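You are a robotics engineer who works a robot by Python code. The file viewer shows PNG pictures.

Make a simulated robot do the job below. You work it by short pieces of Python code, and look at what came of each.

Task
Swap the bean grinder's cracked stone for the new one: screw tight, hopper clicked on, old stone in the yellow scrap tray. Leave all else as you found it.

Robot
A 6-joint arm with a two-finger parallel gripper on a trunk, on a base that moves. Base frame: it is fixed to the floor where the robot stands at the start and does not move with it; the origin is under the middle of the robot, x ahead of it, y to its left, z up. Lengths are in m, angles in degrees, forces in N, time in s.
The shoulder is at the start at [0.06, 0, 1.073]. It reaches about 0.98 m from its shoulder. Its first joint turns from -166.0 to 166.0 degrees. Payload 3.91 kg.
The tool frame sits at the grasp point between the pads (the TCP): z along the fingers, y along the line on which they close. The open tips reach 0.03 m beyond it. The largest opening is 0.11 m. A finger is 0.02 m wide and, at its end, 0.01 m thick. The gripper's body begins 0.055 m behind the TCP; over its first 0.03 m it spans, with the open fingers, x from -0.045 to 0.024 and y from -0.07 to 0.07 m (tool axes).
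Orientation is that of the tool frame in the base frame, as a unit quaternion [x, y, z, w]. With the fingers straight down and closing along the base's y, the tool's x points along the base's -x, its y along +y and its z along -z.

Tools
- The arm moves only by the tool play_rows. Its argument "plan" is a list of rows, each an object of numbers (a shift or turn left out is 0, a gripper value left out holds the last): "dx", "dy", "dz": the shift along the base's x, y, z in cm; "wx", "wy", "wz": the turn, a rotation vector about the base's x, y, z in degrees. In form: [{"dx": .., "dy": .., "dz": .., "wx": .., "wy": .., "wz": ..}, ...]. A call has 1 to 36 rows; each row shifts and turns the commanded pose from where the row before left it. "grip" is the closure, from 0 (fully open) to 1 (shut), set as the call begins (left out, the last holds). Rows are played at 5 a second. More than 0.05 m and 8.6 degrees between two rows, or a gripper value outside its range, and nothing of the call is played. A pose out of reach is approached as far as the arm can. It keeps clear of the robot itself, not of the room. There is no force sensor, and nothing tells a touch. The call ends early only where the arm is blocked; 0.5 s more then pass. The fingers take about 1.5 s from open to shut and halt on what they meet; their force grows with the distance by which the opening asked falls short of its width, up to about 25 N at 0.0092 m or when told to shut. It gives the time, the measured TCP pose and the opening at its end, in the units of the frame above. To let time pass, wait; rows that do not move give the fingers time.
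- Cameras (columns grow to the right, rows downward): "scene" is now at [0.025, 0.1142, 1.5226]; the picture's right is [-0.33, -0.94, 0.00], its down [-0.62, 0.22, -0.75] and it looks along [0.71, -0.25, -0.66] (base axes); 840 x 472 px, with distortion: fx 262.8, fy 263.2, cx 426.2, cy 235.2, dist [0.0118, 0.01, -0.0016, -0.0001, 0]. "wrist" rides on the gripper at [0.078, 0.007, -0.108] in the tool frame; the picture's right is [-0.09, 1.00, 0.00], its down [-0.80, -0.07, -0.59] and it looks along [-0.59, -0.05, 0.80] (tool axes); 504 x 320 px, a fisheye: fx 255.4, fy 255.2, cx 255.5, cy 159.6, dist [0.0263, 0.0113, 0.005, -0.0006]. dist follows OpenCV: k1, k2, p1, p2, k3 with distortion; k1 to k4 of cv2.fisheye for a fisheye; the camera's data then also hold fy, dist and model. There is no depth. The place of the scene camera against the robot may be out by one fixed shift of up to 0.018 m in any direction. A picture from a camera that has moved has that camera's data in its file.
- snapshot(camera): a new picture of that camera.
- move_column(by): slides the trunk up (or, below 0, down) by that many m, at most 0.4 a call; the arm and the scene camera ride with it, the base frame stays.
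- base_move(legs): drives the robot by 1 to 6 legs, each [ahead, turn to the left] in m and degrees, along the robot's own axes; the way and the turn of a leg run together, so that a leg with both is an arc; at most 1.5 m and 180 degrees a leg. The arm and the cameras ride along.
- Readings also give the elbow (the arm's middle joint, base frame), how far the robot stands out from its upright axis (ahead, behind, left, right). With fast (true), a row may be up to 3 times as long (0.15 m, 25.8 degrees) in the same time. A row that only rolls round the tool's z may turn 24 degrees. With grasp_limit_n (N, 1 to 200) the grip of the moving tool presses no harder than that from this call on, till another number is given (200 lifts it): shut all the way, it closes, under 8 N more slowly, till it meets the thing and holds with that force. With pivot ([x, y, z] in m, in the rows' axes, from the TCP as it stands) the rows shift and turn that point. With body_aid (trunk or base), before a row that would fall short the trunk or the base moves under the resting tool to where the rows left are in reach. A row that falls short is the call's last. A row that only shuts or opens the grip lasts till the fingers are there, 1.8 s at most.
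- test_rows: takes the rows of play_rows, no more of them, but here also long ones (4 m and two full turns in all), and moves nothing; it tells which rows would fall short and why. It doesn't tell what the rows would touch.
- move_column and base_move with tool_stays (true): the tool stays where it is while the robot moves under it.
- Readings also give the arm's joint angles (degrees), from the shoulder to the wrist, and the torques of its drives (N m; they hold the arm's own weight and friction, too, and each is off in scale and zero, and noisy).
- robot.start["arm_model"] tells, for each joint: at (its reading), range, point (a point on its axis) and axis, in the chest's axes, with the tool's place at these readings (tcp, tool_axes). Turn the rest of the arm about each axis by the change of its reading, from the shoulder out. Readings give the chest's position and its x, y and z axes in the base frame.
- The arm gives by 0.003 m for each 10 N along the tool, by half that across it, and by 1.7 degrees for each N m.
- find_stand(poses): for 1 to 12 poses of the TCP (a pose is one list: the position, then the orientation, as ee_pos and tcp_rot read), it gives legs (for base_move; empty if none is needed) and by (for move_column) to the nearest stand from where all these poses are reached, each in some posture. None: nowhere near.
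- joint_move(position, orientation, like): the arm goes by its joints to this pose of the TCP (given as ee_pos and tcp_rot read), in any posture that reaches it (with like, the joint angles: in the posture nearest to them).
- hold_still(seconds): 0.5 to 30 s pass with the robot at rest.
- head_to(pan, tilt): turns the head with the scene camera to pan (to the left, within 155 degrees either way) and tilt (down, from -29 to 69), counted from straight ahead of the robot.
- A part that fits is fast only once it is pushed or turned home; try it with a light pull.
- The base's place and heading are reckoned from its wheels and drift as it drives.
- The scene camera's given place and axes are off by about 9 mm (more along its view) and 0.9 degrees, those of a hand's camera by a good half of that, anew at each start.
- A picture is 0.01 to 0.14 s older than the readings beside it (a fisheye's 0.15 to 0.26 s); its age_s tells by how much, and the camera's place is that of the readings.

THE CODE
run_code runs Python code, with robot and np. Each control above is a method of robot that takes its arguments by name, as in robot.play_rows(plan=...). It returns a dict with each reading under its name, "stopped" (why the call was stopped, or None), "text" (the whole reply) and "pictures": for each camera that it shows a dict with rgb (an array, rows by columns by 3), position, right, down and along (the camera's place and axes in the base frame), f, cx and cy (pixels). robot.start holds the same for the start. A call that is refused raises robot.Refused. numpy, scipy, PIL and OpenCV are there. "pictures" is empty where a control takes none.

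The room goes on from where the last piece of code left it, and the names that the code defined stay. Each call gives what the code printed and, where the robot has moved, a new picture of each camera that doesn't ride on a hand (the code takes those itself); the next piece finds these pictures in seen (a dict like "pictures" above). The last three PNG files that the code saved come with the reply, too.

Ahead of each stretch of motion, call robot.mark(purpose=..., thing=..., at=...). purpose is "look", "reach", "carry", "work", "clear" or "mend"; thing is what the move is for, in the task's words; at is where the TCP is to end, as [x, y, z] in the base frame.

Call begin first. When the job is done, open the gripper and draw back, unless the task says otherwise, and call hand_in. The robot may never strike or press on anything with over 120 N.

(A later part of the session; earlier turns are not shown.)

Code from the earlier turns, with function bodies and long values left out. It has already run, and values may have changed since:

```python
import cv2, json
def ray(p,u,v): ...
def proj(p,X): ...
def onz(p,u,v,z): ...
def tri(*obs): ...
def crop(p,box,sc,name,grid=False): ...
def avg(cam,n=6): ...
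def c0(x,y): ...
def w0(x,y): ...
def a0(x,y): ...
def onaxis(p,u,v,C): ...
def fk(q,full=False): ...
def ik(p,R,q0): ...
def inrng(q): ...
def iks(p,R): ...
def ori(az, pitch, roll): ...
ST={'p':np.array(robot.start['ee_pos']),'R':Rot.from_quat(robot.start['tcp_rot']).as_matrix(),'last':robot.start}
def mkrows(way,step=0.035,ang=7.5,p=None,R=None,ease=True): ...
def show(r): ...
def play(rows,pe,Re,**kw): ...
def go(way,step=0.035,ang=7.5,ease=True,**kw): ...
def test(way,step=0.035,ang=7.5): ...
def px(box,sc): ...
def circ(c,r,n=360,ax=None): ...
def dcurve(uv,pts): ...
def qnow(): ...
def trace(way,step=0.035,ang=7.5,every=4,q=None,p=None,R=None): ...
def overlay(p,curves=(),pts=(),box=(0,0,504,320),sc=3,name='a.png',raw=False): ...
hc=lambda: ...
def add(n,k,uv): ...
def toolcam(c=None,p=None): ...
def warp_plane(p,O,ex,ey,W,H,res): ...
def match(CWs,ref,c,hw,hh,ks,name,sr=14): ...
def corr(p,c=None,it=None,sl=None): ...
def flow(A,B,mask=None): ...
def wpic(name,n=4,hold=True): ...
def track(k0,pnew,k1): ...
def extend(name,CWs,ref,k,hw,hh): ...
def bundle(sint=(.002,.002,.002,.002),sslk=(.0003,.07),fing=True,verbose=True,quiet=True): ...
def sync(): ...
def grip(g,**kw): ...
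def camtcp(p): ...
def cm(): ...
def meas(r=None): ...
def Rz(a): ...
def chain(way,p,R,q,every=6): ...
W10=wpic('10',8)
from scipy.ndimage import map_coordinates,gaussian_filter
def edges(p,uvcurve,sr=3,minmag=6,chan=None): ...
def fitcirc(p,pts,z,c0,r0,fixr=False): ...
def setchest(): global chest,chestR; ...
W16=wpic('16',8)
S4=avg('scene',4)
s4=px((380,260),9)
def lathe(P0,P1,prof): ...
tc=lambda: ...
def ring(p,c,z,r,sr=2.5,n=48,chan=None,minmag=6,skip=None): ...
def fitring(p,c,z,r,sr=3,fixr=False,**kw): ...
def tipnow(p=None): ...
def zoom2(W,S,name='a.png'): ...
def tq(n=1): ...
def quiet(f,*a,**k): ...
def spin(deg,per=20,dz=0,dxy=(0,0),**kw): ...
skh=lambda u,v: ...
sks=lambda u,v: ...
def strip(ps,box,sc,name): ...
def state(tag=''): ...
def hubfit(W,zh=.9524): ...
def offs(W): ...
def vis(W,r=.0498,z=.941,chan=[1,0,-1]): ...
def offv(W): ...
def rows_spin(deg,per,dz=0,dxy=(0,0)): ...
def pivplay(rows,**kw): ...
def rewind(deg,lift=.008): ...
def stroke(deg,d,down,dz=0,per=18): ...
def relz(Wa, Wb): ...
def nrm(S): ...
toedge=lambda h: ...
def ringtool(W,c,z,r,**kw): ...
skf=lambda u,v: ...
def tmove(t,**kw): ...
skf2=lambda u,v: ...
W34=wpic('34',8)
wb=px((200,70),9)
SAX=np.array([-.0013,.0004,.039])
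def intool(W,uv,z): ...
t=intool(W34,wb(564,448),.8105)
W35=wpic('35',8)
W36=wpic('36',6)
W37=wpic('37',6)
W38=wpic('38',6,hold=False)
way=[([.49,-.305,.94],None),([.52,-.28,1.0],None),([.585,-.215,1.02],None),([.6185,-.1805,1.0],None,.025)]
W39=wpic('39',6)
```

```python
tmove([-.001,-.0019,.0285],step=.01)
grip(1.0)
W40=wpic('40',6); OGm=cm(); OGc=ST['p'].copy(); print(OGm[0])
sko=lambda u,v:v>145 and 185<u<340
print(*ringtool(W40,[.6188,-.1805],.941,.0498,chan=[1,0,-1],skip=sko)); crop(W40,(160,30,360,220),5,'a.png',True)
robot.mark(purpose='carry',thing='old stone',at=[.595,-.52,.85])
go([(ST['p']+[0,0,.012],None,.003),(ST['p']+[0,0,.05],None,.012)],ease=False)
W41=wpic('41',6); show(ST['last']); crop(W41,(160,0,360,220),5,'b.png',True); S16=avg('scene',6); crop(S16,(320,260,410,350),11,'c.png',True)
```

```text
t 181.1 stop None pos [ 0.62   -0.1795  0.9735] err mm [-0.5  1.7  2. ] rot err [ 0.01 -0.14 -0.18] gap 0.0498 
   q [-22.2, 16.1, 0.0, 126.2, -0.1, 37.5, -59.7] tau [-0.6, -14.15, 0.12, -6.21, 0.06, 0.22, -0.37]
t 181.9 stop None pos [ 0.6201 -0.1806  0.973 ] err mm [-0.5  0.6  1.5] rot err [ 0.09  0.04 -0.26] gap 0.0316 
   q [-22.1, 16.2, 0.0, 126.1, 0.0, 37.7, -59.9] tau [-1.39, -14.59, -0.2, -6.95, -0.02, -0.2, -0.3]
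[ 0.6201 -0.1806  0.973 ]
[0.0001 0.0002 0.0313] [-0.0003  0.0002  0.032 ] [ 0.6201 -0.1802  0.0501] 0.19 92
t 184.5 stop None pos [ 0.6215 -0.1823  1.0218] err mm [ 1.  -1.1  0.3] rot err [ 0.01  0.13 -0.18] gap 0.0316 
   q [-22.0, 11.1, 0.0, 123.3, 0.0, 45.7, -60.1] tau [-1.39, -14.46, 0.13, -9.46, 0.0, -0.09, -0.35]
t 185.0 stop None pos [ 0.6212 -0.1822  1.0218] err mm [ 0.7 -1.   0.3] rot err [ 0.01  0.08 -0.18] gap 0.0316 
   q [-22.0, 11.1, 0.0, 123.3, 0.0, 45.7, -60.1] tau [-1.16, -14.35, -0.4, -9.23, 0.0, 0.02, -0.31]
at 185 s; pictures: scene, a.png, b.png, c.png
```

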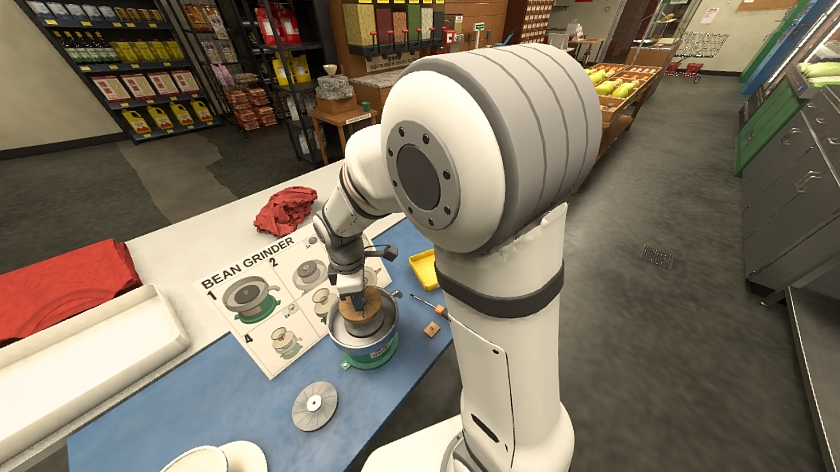

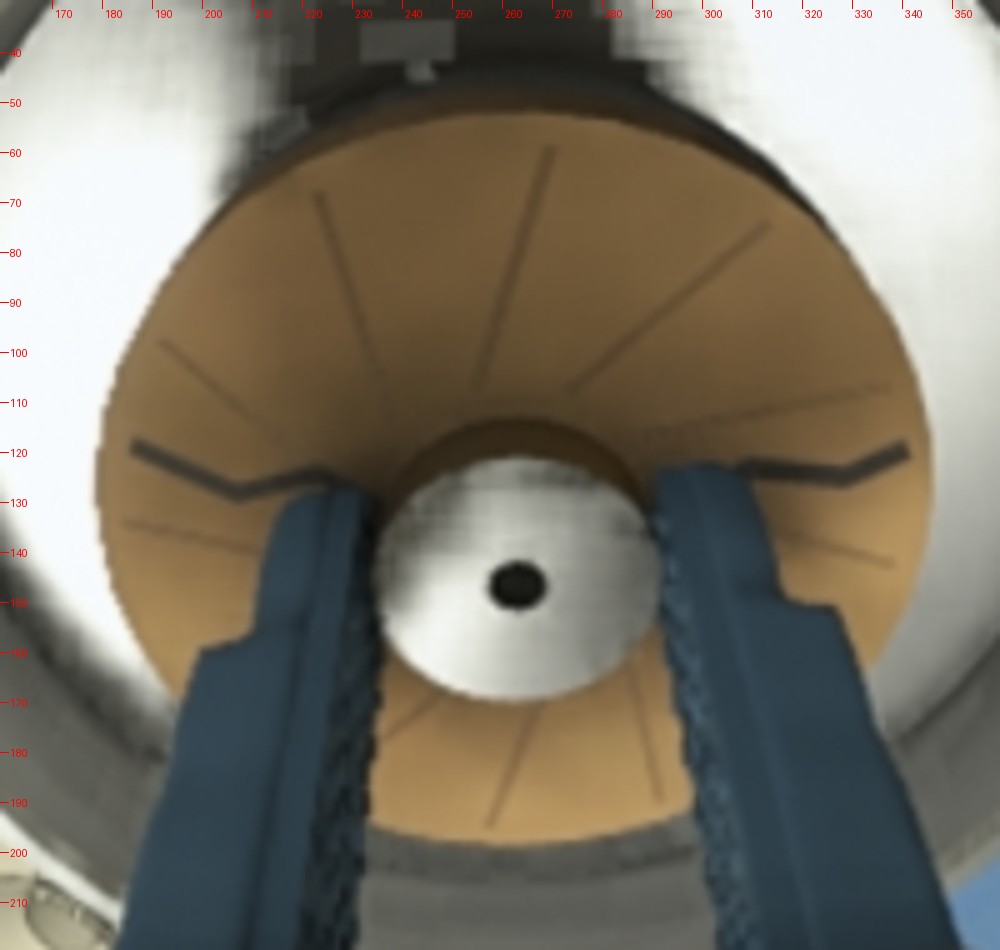

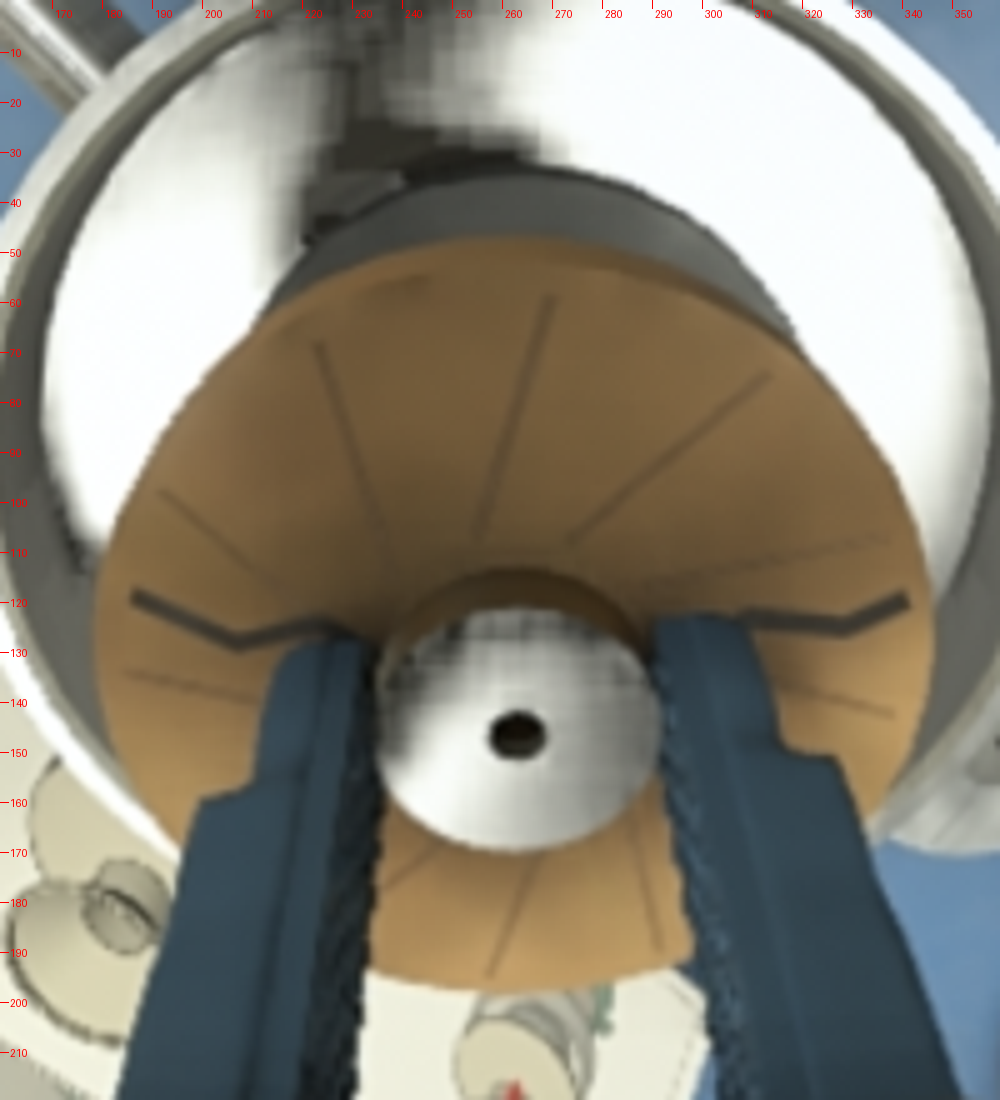

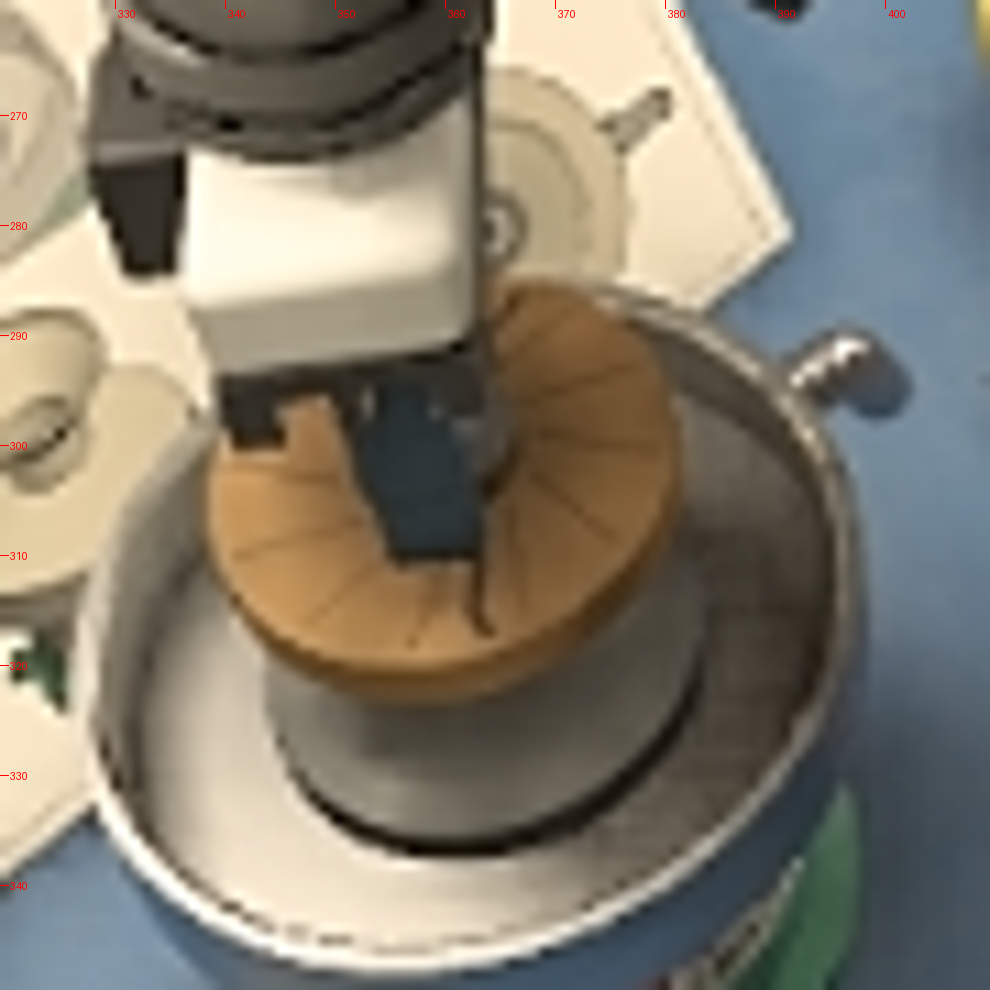

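```python
TR=np.array([.596,-.522,.857])
way=[([.615,-.25,1.03],None),([.60,-.42,1.0],None),([.596,-.51,.93],None),([.596,-.522,.885],None),(TR,None,.015)]
go(way,step=.04)
W42=wpic('42',6); show(ST['last']); S17=avg('scene',6); crop(W42,(0,0,504,250),2,'a.png'); crop(S17,(320,270,410,350),11,'c.png',True)
```

```text
t 188.0 stop None pos [ 0.596  -0.5235  0.8593] err mm [ 0.  -1.5  2.3] rot err [ 0.07 -0.01 -0.24] gap 0.0316 
   q [13.1, 46.2, 0.0, 93.8, 0.0, 40.0, -95.1] tau [-1.27, -26.31, -0.06, -8.3, 0.07, 0.06, -0.27]
t 188.5 stop None pos [ 0.5962 -0.5239  0.8588] err mm [ 0.2 -1.9  1.8] rot err [ 0.09 -0.   -0.24] gap 0.0316 
   q [13.1, 46.3, 0.0, 93.7, 0.0, 40.0, -95.1] tau [-1.62, -26.17, -0.24, -8.36, 0.04, -0.04, -0.36]
at 188 s; pictures: scene, a.png, c.png
```

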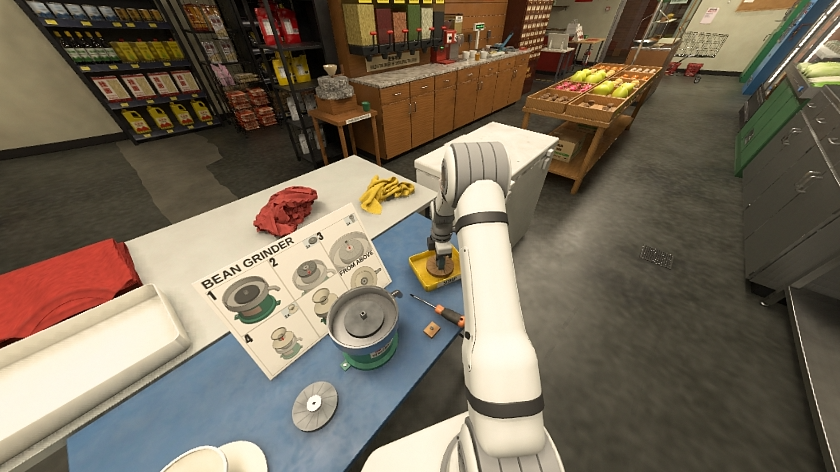

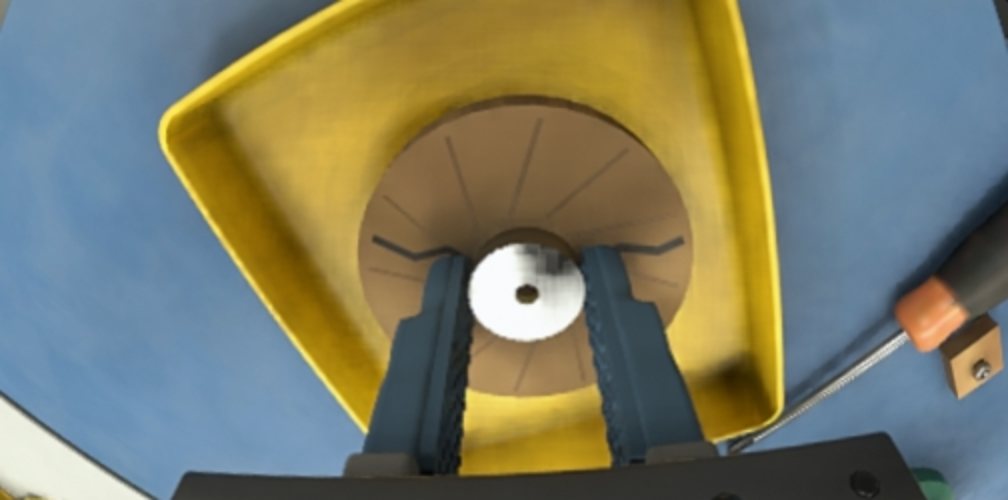

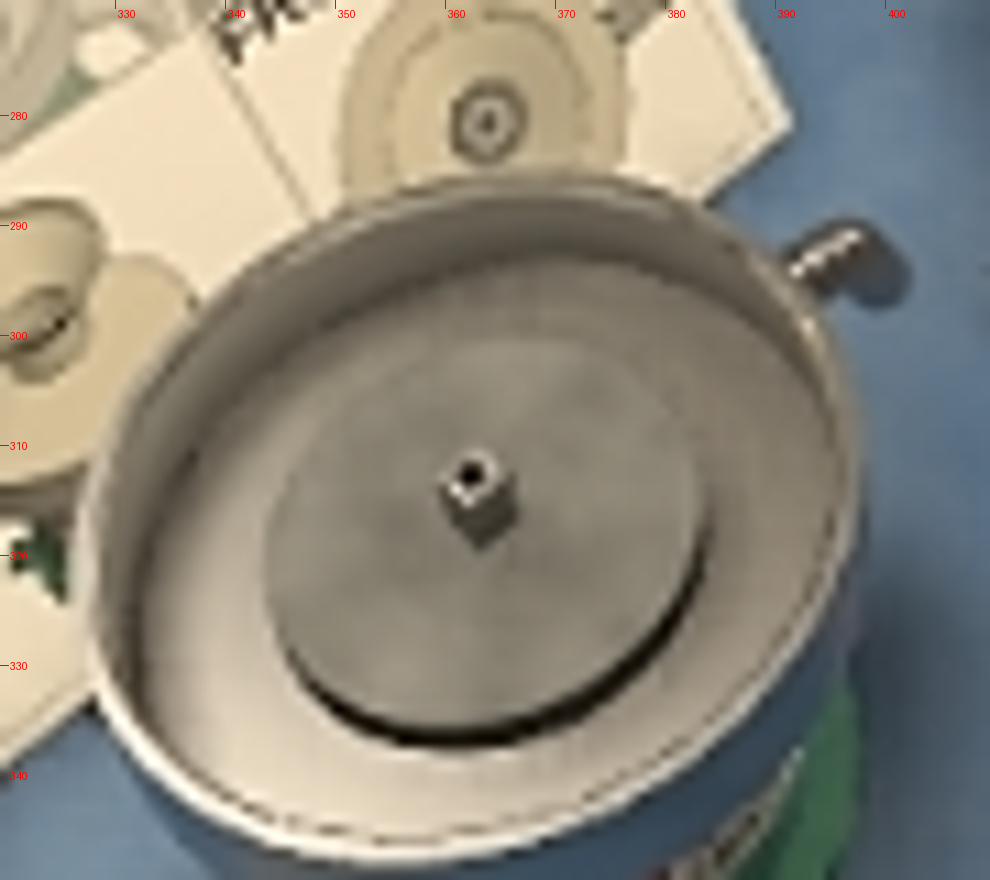

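```python
for dz in (.007,.003,.002,.002,.002):
    r=quiet(go,[(ST['p']-[0,0,dz],None)],step=.004); print(cm()[0][2],tq())
    if tq()[1]>-23.8 and tq()[2]>-7.6: break
```

```text
0.8517536175320417 [ -0.85 -26.69  -8.64   0.03   0.04  -0.33]
0.848751179553952 [ -0.97 -25.99  -8.37   0.09  -0.02  -0.42]
0.8487017447489871 [ -2.26 -23.75  -6.64   0.27  -0.06  -0.35]
at 190 s; pictures: scene
```

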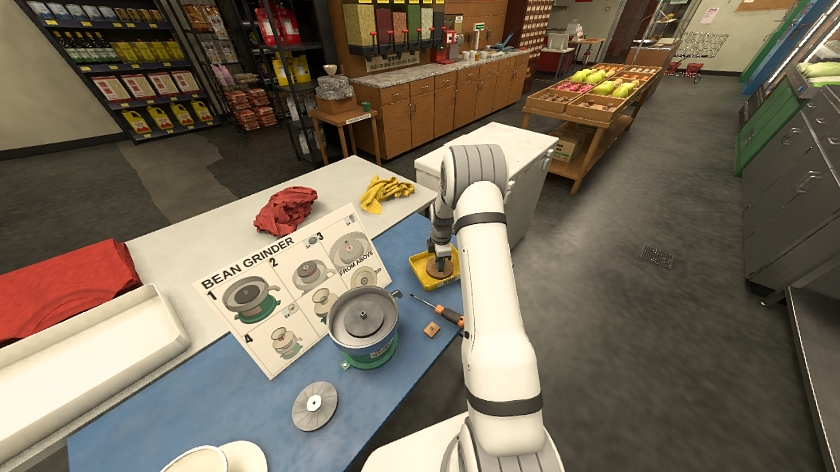

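```python
robot.mark(purpose='clear',thing='old stone',at=[.596,-.52,.93])
grip(.55)
robot.mark(purpose='reach',thing='new stone',at=[.618,.010,.845])
go([(ST['p']+[0,0,.05],None,.03),([.60,-.43,.99],None),([.612,-.27,1.025],None),([.62,-.18,1.015],None)],step=.045)
W43=wpic('43',8); show(ST['last']); S18=avg('scene',6); crop(W43,(180,30,340,180),7,'a.png',True); crop(S18,(395,225,485,305),10,'c.png',True)
```

```text
t 191.0 stop None pos [ 0.5962 -0.5224  0.8486] err mm [ 0.2 -0.4  3.6] rot err [ 0.02  0.06 -0.2 ] gap 0.0498 
   q [13.0, 47.3, 0.0, 93.6, 0.0, 39.1, -95.0] tau [-1.19, -21.54, -0.08, -6.43, 0.06, -0.18, -0.32]
t 194.0 stop None pos [ 0.621  -0.1828  1.0141] err mm [ 1.  -2.8 -0.9] rot err [-0.08  0.07 -0.15] gap 0.0498 
   q [-22.0, 11.7, 0.0, 123.7, -0.2, 44.6, -59.9] tau [-0.87, -13.12, 0.13, -8.43, 0.11, 0.1, -0.33]
t 194.5 stop None pos [ 0.6211 -0.183   1.014 ] err mm [ 1.1 -3.  -1. ] rot err [-0.01  0.06 -0.16] gap 0.0498 
   q [-21.9, 11.8, 0.0, 123.6, -0.1, 44.6, -60.1] tau [-0.79, -12.88, -0.14, -8.44, 0.02, -0.04, -0.37]
at 194 s; pictures: scene, a.png, c.png
```

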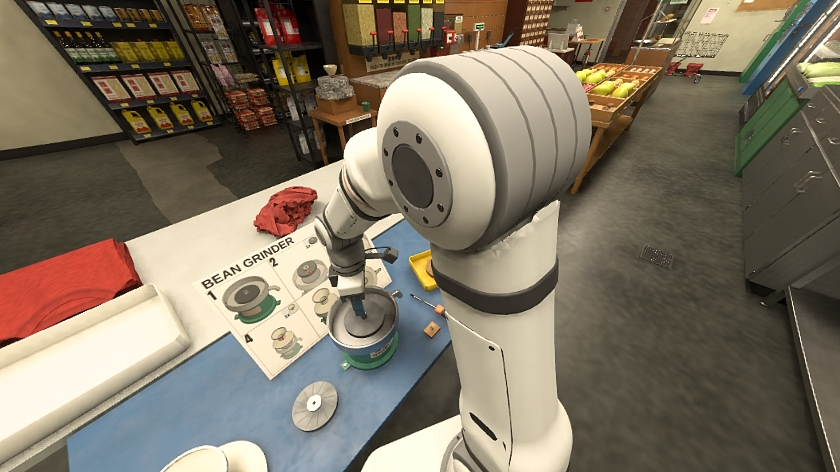

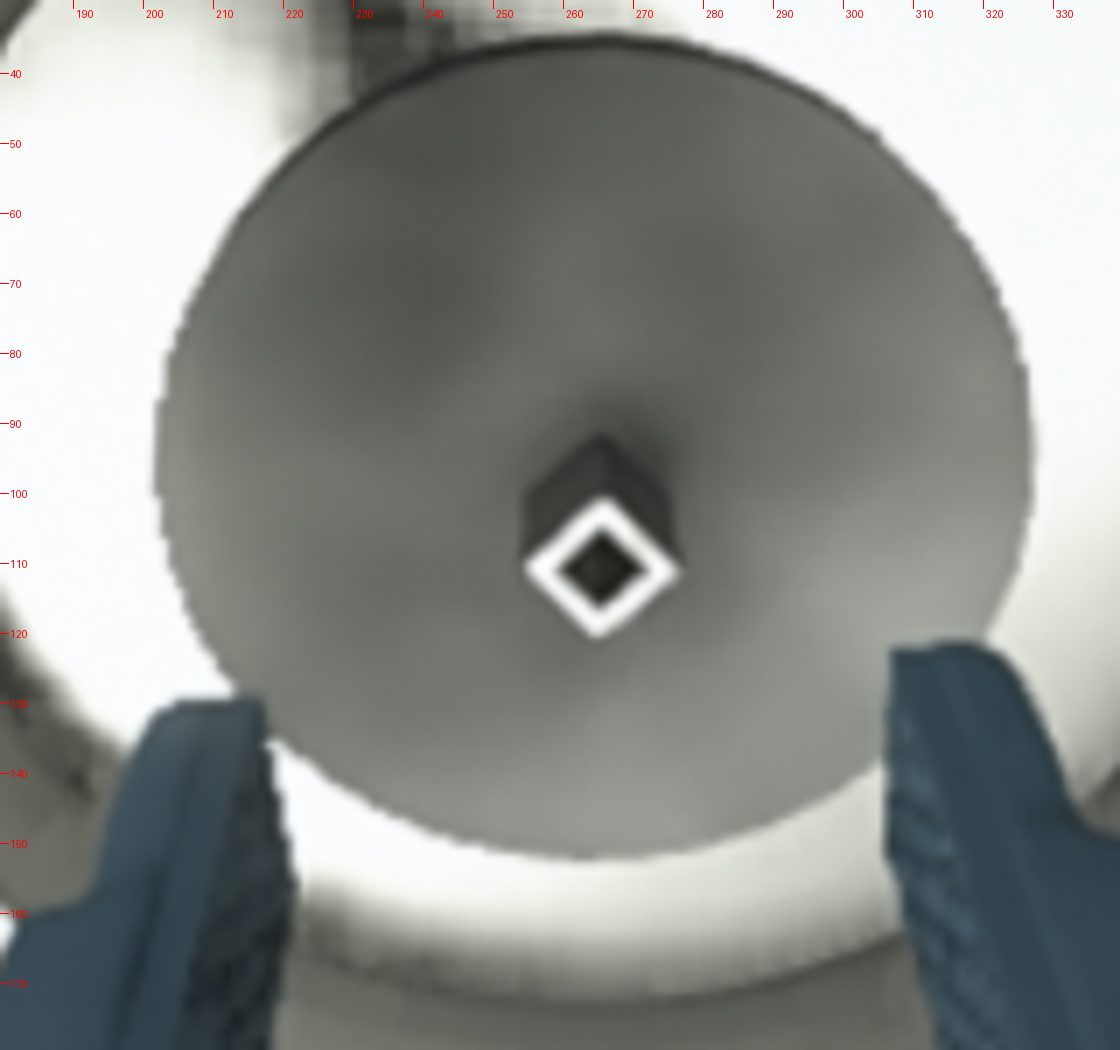

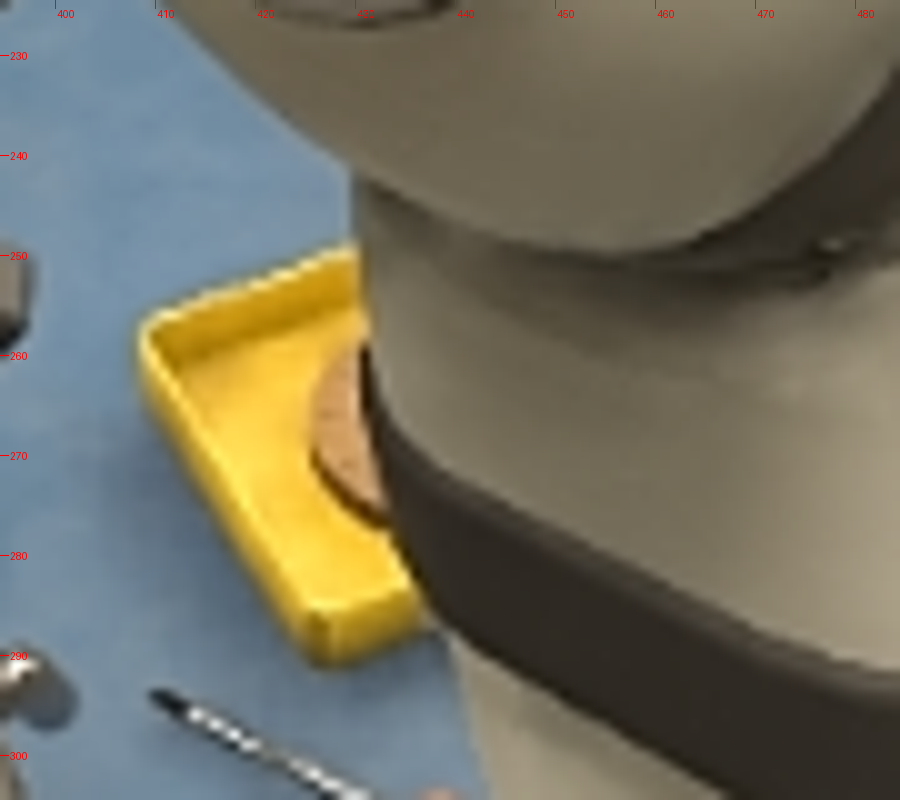

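```python
w43=px((180,30),7); q=corr(W43)
print(fitring(W43,[.619,-.181],.928,.05,skip=lambda u,v:v>120 and (u<222 or u>303)))
for z in (.944,.947,.95):
    C=np.array([onz(q,*w43(*uv),z) for uv in [(604,495),(682,572),(598,640),(523,567)]]); c=C.mean(0)
    print(z,c,np.degrees(np.arctan2(C[:,1]-c[1],C[:,0]-c[0]))%90,np.linalg.norm(C-np.roll(C,1,0),axis=1))
print('base corner',onz(q,*w43(602,433),.928))
def phase(W,c,z,rr=(.030,.043),mask=None):
    q=corr(W); g=cv2.cvtColor(W['rgb'],cv2.COLOR_RGB2GRAY).astype(float); th=np.radians(np.arange(0,360,.5)); out=[]
    for r in rr:
        prof=[]
        for dr in (-.001,0,.001):
            uv=proj(q,np.stack([c[0]+(r+dr)*np.cos(th),c[1]+(r+dr)*np.sin(th),np.full(720,z)],1)); prof.append(map_coordinates(g,[uv[:,1],uv[:,0]],order=3))
        p=np.mean(prof,0); from scipy.ndimage import median_filter
        h=np.clip(p-median_filter(p,21,mode='wrap'),-14,0)
        if mask: h[[mask(*x) for x in uv]]=0
        F=lambda k:(-h*np.exp(1j*k*th)).sum()
        out.append((round(float(np.degrees(np.angle(F(12)))/12%30),1),round(float(abs(F(12))/(-h).sum()),2)))
    return out
print('old',phase(W39,[.6196,-.1809],.941,mask=lambda u,v:v>118 and (u<226 or u>300)),phase(W10,[.619,-.1791],.941))
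print('new',phase(W10,[.6179,.0102],.813,mask=lambda u,v:u<373))
NS=np.array([.6175,.009,.813])
go([([.615,-.08,1.015],None),([.612,-.005,.96],None),([NS[0],NS[1],.88],None,.03)],step=.04)
W44=wpic('44',8); show(ST['last']); crop(W44,(170,20,350,200),6,'a.png',True)
skn=lambda u,v:v>118 and (u<226 or u>300)
print(*ringtool(W44,NS,.8235,.016)); r_=ringtool(W44,NS,.813,.0498,skip=skn); print(*r_); print('new',phase(W44,r_[2],.813,mask=skn))
```

```text
(array([ 0.6185, -0.181 ,  0.049 ]), np.float64(0.29), 35)
0.944 [ 0.62   -0.1798  0.944 ] [38.1485 36.7474 36.9185 37.0036] [0.0114 0.0118 0.0116 0.0115]
0.947 [ 0.619  -0.1808  0.947 ] [38.1485 36.7474 36.9185 37.0036] [0.0112 0.0116 0.0114 0.0113]
0.95 [ 0.6179 -0.1818  0.95  ] [38.1485 36.7474 36.9185 37.0036] [0.011  0.0114 0.0112 0.0111]
base corner [ 0.6128 -0.185   0.928 ]
old [(12.4, 0.32), (4.1, 0.33)] [(13.0, 0.39), (5.1, 0.41)]
new [(2.6, 0.94), (26.7, 0.87)]
t 196.6 stop None pos [0.6179 0.009  0.8811] err mm [ 0.4 -0.   1.1] rot err [-0.    0.02 -0.12] gap 0.0498 
   q [-49.6, 27.1, 0.0, 130.2, -0.1, 22.8, -32.3] tau [-1.11, -16.89, -0.24, -5.36, 0.14, -0.09, -0.31]
t 197.1 stop None pos [0.6176 0.0087 0.8816] err mm [ 0.1 -0.3  1.6] rot err [ 0.03 -0.03 -0.12] gap 0.0498 
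   q [-49.6, 27.0, 0.0, 130.2, -0.1, 22.8, -32.4] tau [-0.92, -16.9, 0.05, -5.6, 0.07, 0.03, -0.36]
[-0.001  -0.0008  0.0575] [-0.0013 -0.0008  0.0581] [0.6191 0.0091 0.0161] 0.1 160
[-0.0008 -0.0007  0.0671] [-0.0015 -0.0007  0.0686] [0.6192 0.0093 0.0503] 0.1 116
new [(2.6, 0.95), (26.8, 0.91)]
at 197 s; pictures: scene, a.png
```

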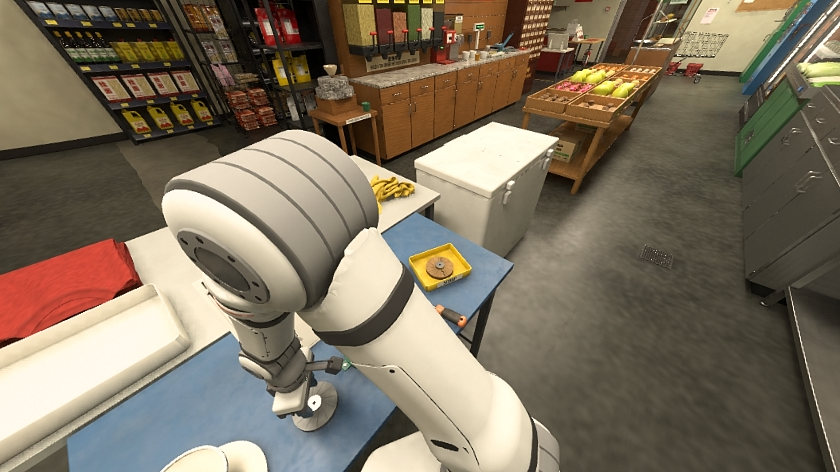

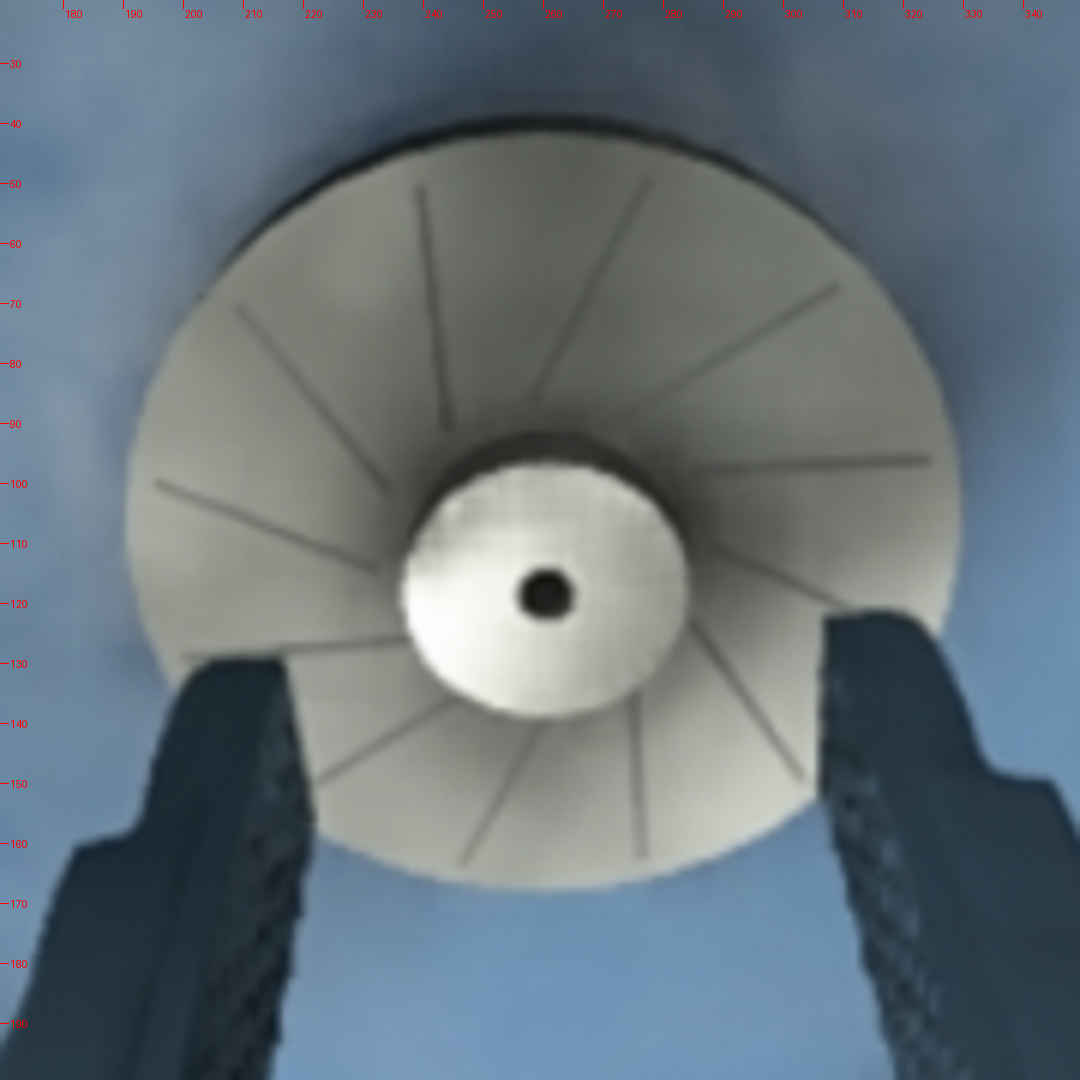

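```python
print('old',phase(W39,[.6196,-.1809],.941,rr=(.03,.036,.043),mask=lambda u,v:(v>118 and (u<226 or u>300)) or 97<v<119),phase(W40,[.6201,-.1802],.941,rr=(.03,.036,.043),mask=lambda u,v:112<v<136 or (v>120 and (u<236 or u>290))))
print('new',phase(W44,r_[2],.813,rr=(.03,.036,.043),mask=skn))
tmove([-.0008,-.0009,.0365],step=.012)
grip(1.0)
W45=wpic('45',6); NGm=cm(); print(NGm[0])
rr=ringtool(W45,[.619,.009],.8135,.0498,skip=sko); print(*rr); crop(W45,(160,30,360,220),5,'a.png',True)
print('new',phase(W45,rr[2],.8135,rr=(.03,.036,.043),mask=lambda u,v:(v>120 and (u<236 or u>290))))
```

```text
old [(11.7, 0.9), (8.5, 0.92), (6.0, 0.9)] [(12.1, 0.91), (8.5, 0.92), (6.2, 0.83)]
new [(2.6, 0.95), (29.3, 0.95), (26.8, 0.91)]
t 198.6 stop None pos [0.6199 0.0084 0.8447] err mm [ 1.2 -0.5  1.2] rot err [ 0.05  0.04 -0.14] gap 0.0498 
   q [-49.5, 32.4, 0.0, 129.8, -0.1, 17.8, -32.5] tau [-1.08, -17.71, 0.34, -4.97, 0.01, 0.04, -0.29]
t 199.7 stop None pos [0.6201 0.0084 0.8442] err mm [ 1.4 -0.6  0.7] rot err [ 0.05  0.05 -0.14] gap 0.0003 
   q [-49.5, 32.5, 0.0, 129.8, -0.1, 17.8, -32.5] tau [-1.05, -17.52, -0.02, -5.2, 0.01, -0.01, -0.31]
[0.6201 0.0084 0.8442]
[-0.0057  0.0065  0.0496] [0.005  0.0061 0.0307] [0.6123 0.0093 0.0434] 0.0 2
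new [(10.2, 0.18), (18.6, 0.45), (5.7, 0.17)]
at 200 s; pictures: scene, a.png
```

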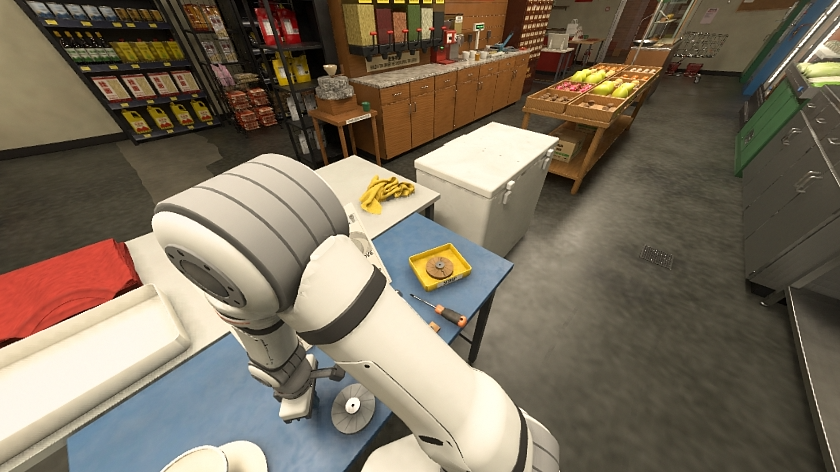

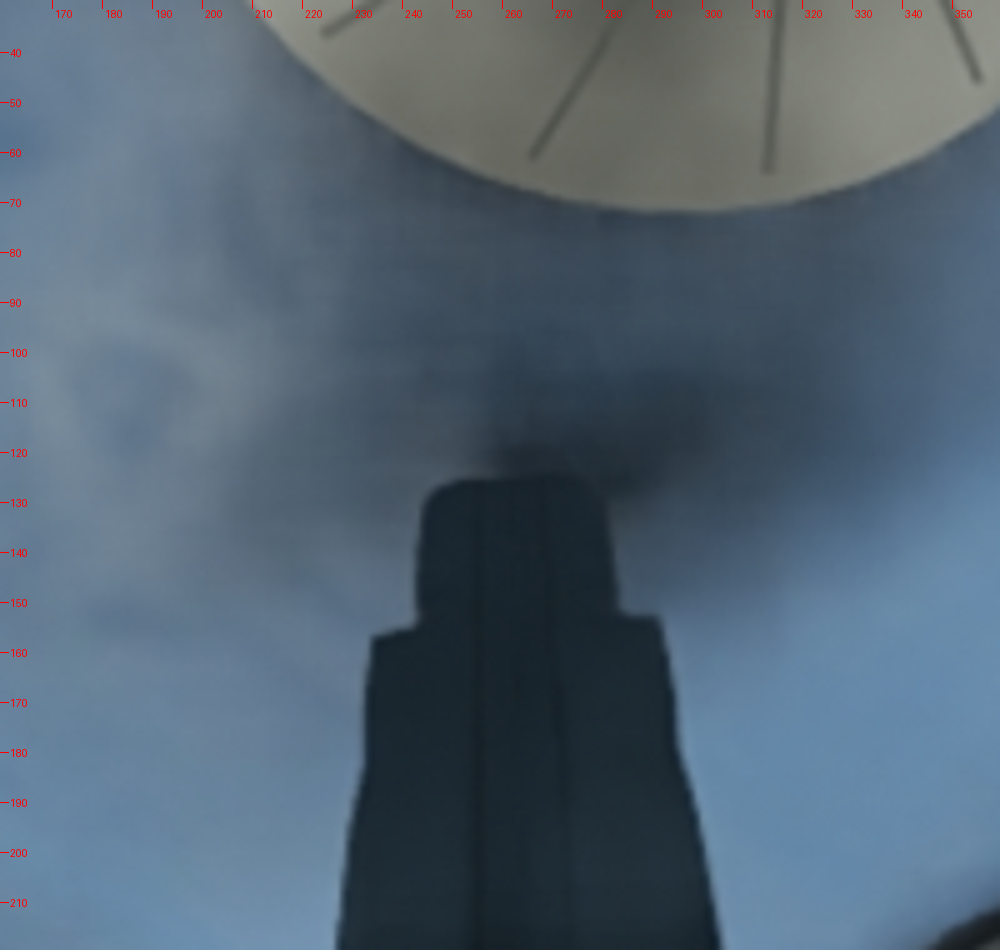

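```python
S19=avg('scene',8); crop(S19,(270,340,410,460),9,'a.png',True); crop(W45,(0,0,504,320),3,'b.png',True)
c=onz(corr(S19),352.5,405,.8235); print(c, onz(corr(S18),314.3,402,.8235))
print(fitring(S19,c,.8135,.05,sr=3),fitring(S18,[.622,.009],.8135,.05))
print(list(ST['last']['pictures'].keys()))
print(ST['last']['text'])
```

```text
[ 0.543  -0.0371  0.8235] [0.6225 0.0066 0.8235]
(array([ 0.5437, -0.0368,  0.05  ]), np.float64(0.1), 45) (array([0.6233, 0.0082, 0.0502]), np.float64(0.11), 48)
[]
clock: 200.2
ee_pos: [0.6193, 0.0074, 0.8449]
tcp_rot: [-0.374, 0.928, 0.0, 0.0]
finger_gap: 0.0003
joint angles: [-49.5, 32.5, 0.0, 129.8, -0.1, 17.8, -32.5]
joint torques: [-1.1, -17.74, -0.25, -5.19, 0.02, -0.03, -0.36]
elbow: [0.4693, -0.0219, 1.392]
trunk travel left (down, up): [-0.498, 0.112]
robot x, y, heading: [0.186, -0.0334, -38.4]
stands out: [0.376, 0.26, 0.359, 0.263]
chest position: [0.1844, -0.0316, 1.0729]
chest axes: [[0.7849, -0.6197, -0.0001], [0.6197, 0.7849, -0.0001], [0.0001, 0.0, 1.0]]
head pan, tilt: [-19.4, 41.0]
at 200 s; pictures: a.png, b.png
```

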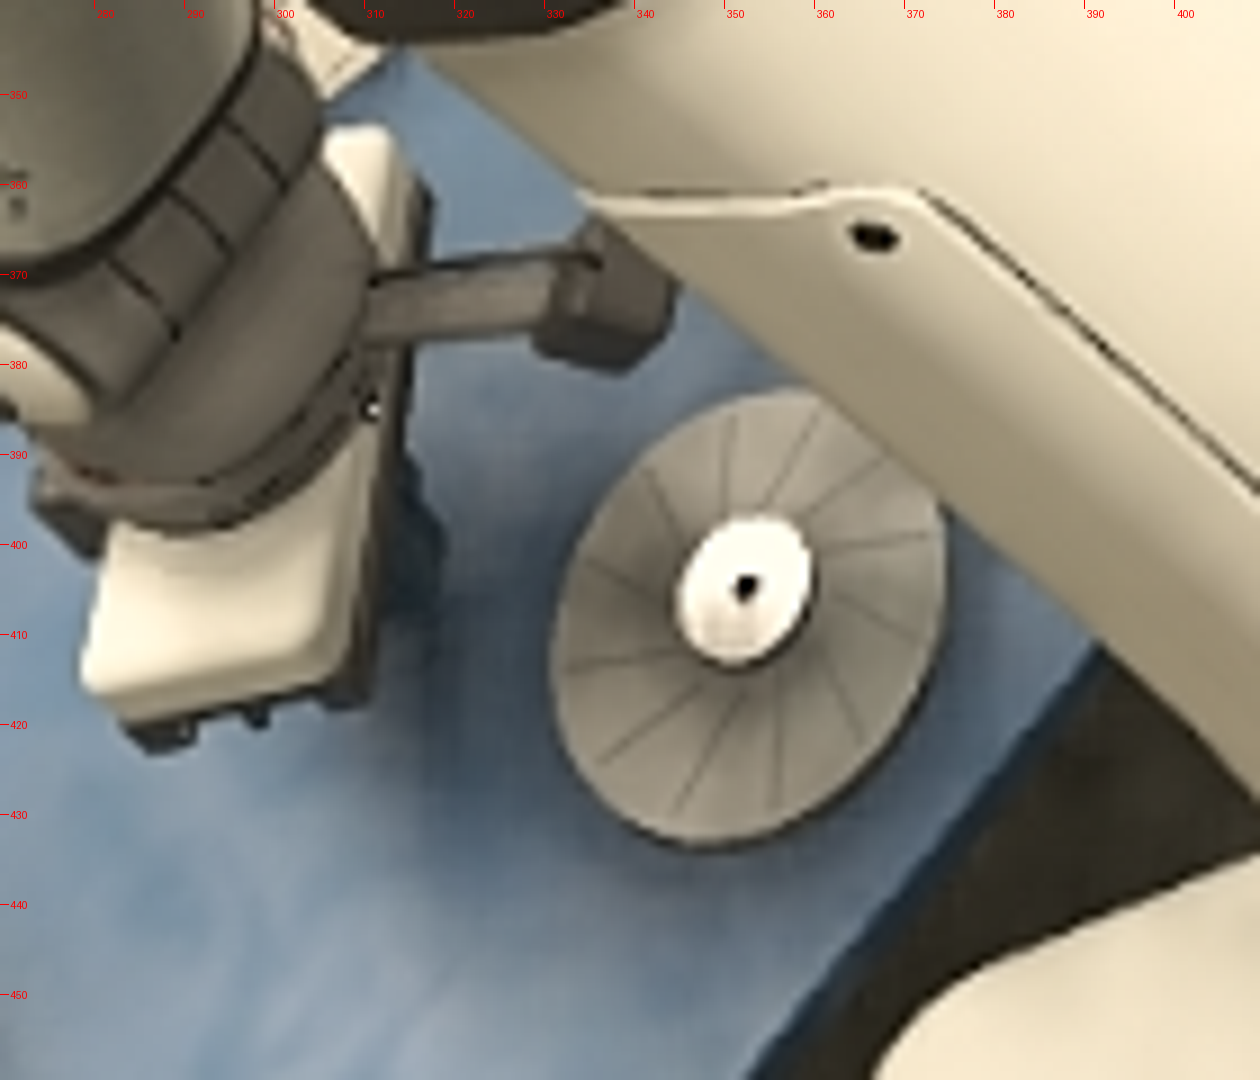

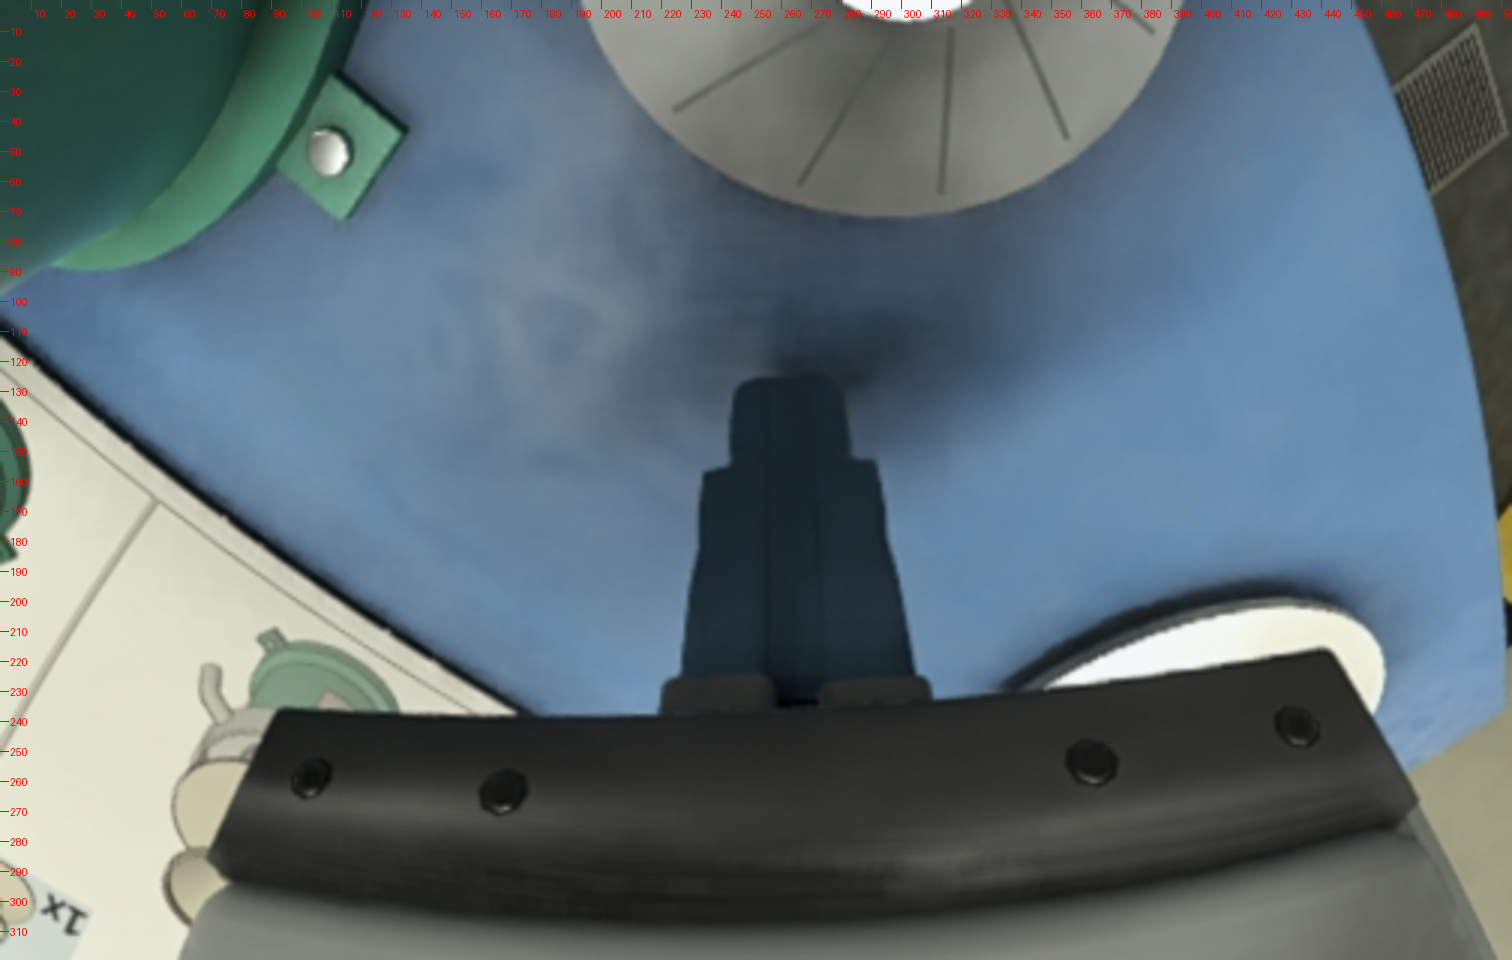

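```python
def intoolcam(S,pose):
    q=corr(S); p,R=pose; o=dict(q); o['position']=R.T@(q['position']-p)
    for k in('right','down','along'): o[k]=R.T@q[k]
    return o
A=intoolcam(S16,camtcp(W41)); B=intoolcam(S4,camtcp(W16)); C=intoolcam(S19,camtcp(W45))
s16=px((320,260),11); s19=px((270,340),9)
print('black piece tip',tri((A,*s16(150,272)),(B,*s4(830,920))))
print('bracket',tri((A,*s16(90,160)),(C,*s19(33,480))))
for y in (-.02,0,.02,.04):
    o,d=ray(A,*s16(118,272)); print(y,o+d*(y-o[1])/d[1],end=' '); o,d=ray(A,*s16(88,160)); print(o+d*(y-o[1])/d[1])
bx=lambda x0,x1,y0,y1,z:np.array([[x,y,z] for x in np.linspace(x0,x1,12) for y in (y0,y1)]+[[x,y,z] for y in np.linspace(y0,y1,20) for x in (x0,x1)])
pc,Rc=camtcp(W41)
overlay(S16,[pc+bx(-.045,.024,-.07,.07,z)@Rc.T for z in (-.055,-.085)],box=(300,220,410,330),sc=9,name='a.png')
pc,Rc=camtcp(W16)
overlay(S4,[pc+bx(-.045,.024,-.07,.07,z)@Rc.T for z in (-.055,-.085)],box=(430,280,540,390),sc=9,name='b.png')
print(fitring(W45,[.540,-.036],.8135,.05,fixr=True,n=200))
```

```text
black piece tip (array([-0.0621, -0.0356, -0.0587]), [0.0358, 0.0358])
bracket (array([-0.047 ,  0.0051, -0.0907]), [0.0018, 0.0018])
-0.02 [-0.0568 -0.02   -0.0277] [-0.0545 -0.02   -0.0624]
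0 [-0.0499  0.     -0.051 ] [-0.0477  0.     -0.084 ]
0.02 [-0.0429  0.02   -0.0743] [-0.0408  0.02   -0.1056]
0.04 [-0.0359  0.04   -0.0976] [-0.0339  0.04   -0.1272]
(array([ 0.5405, -0.036 ,  0.05  ]), np.float64(0.1), 86)
at 200 s; pictures: a.png, b.png
```

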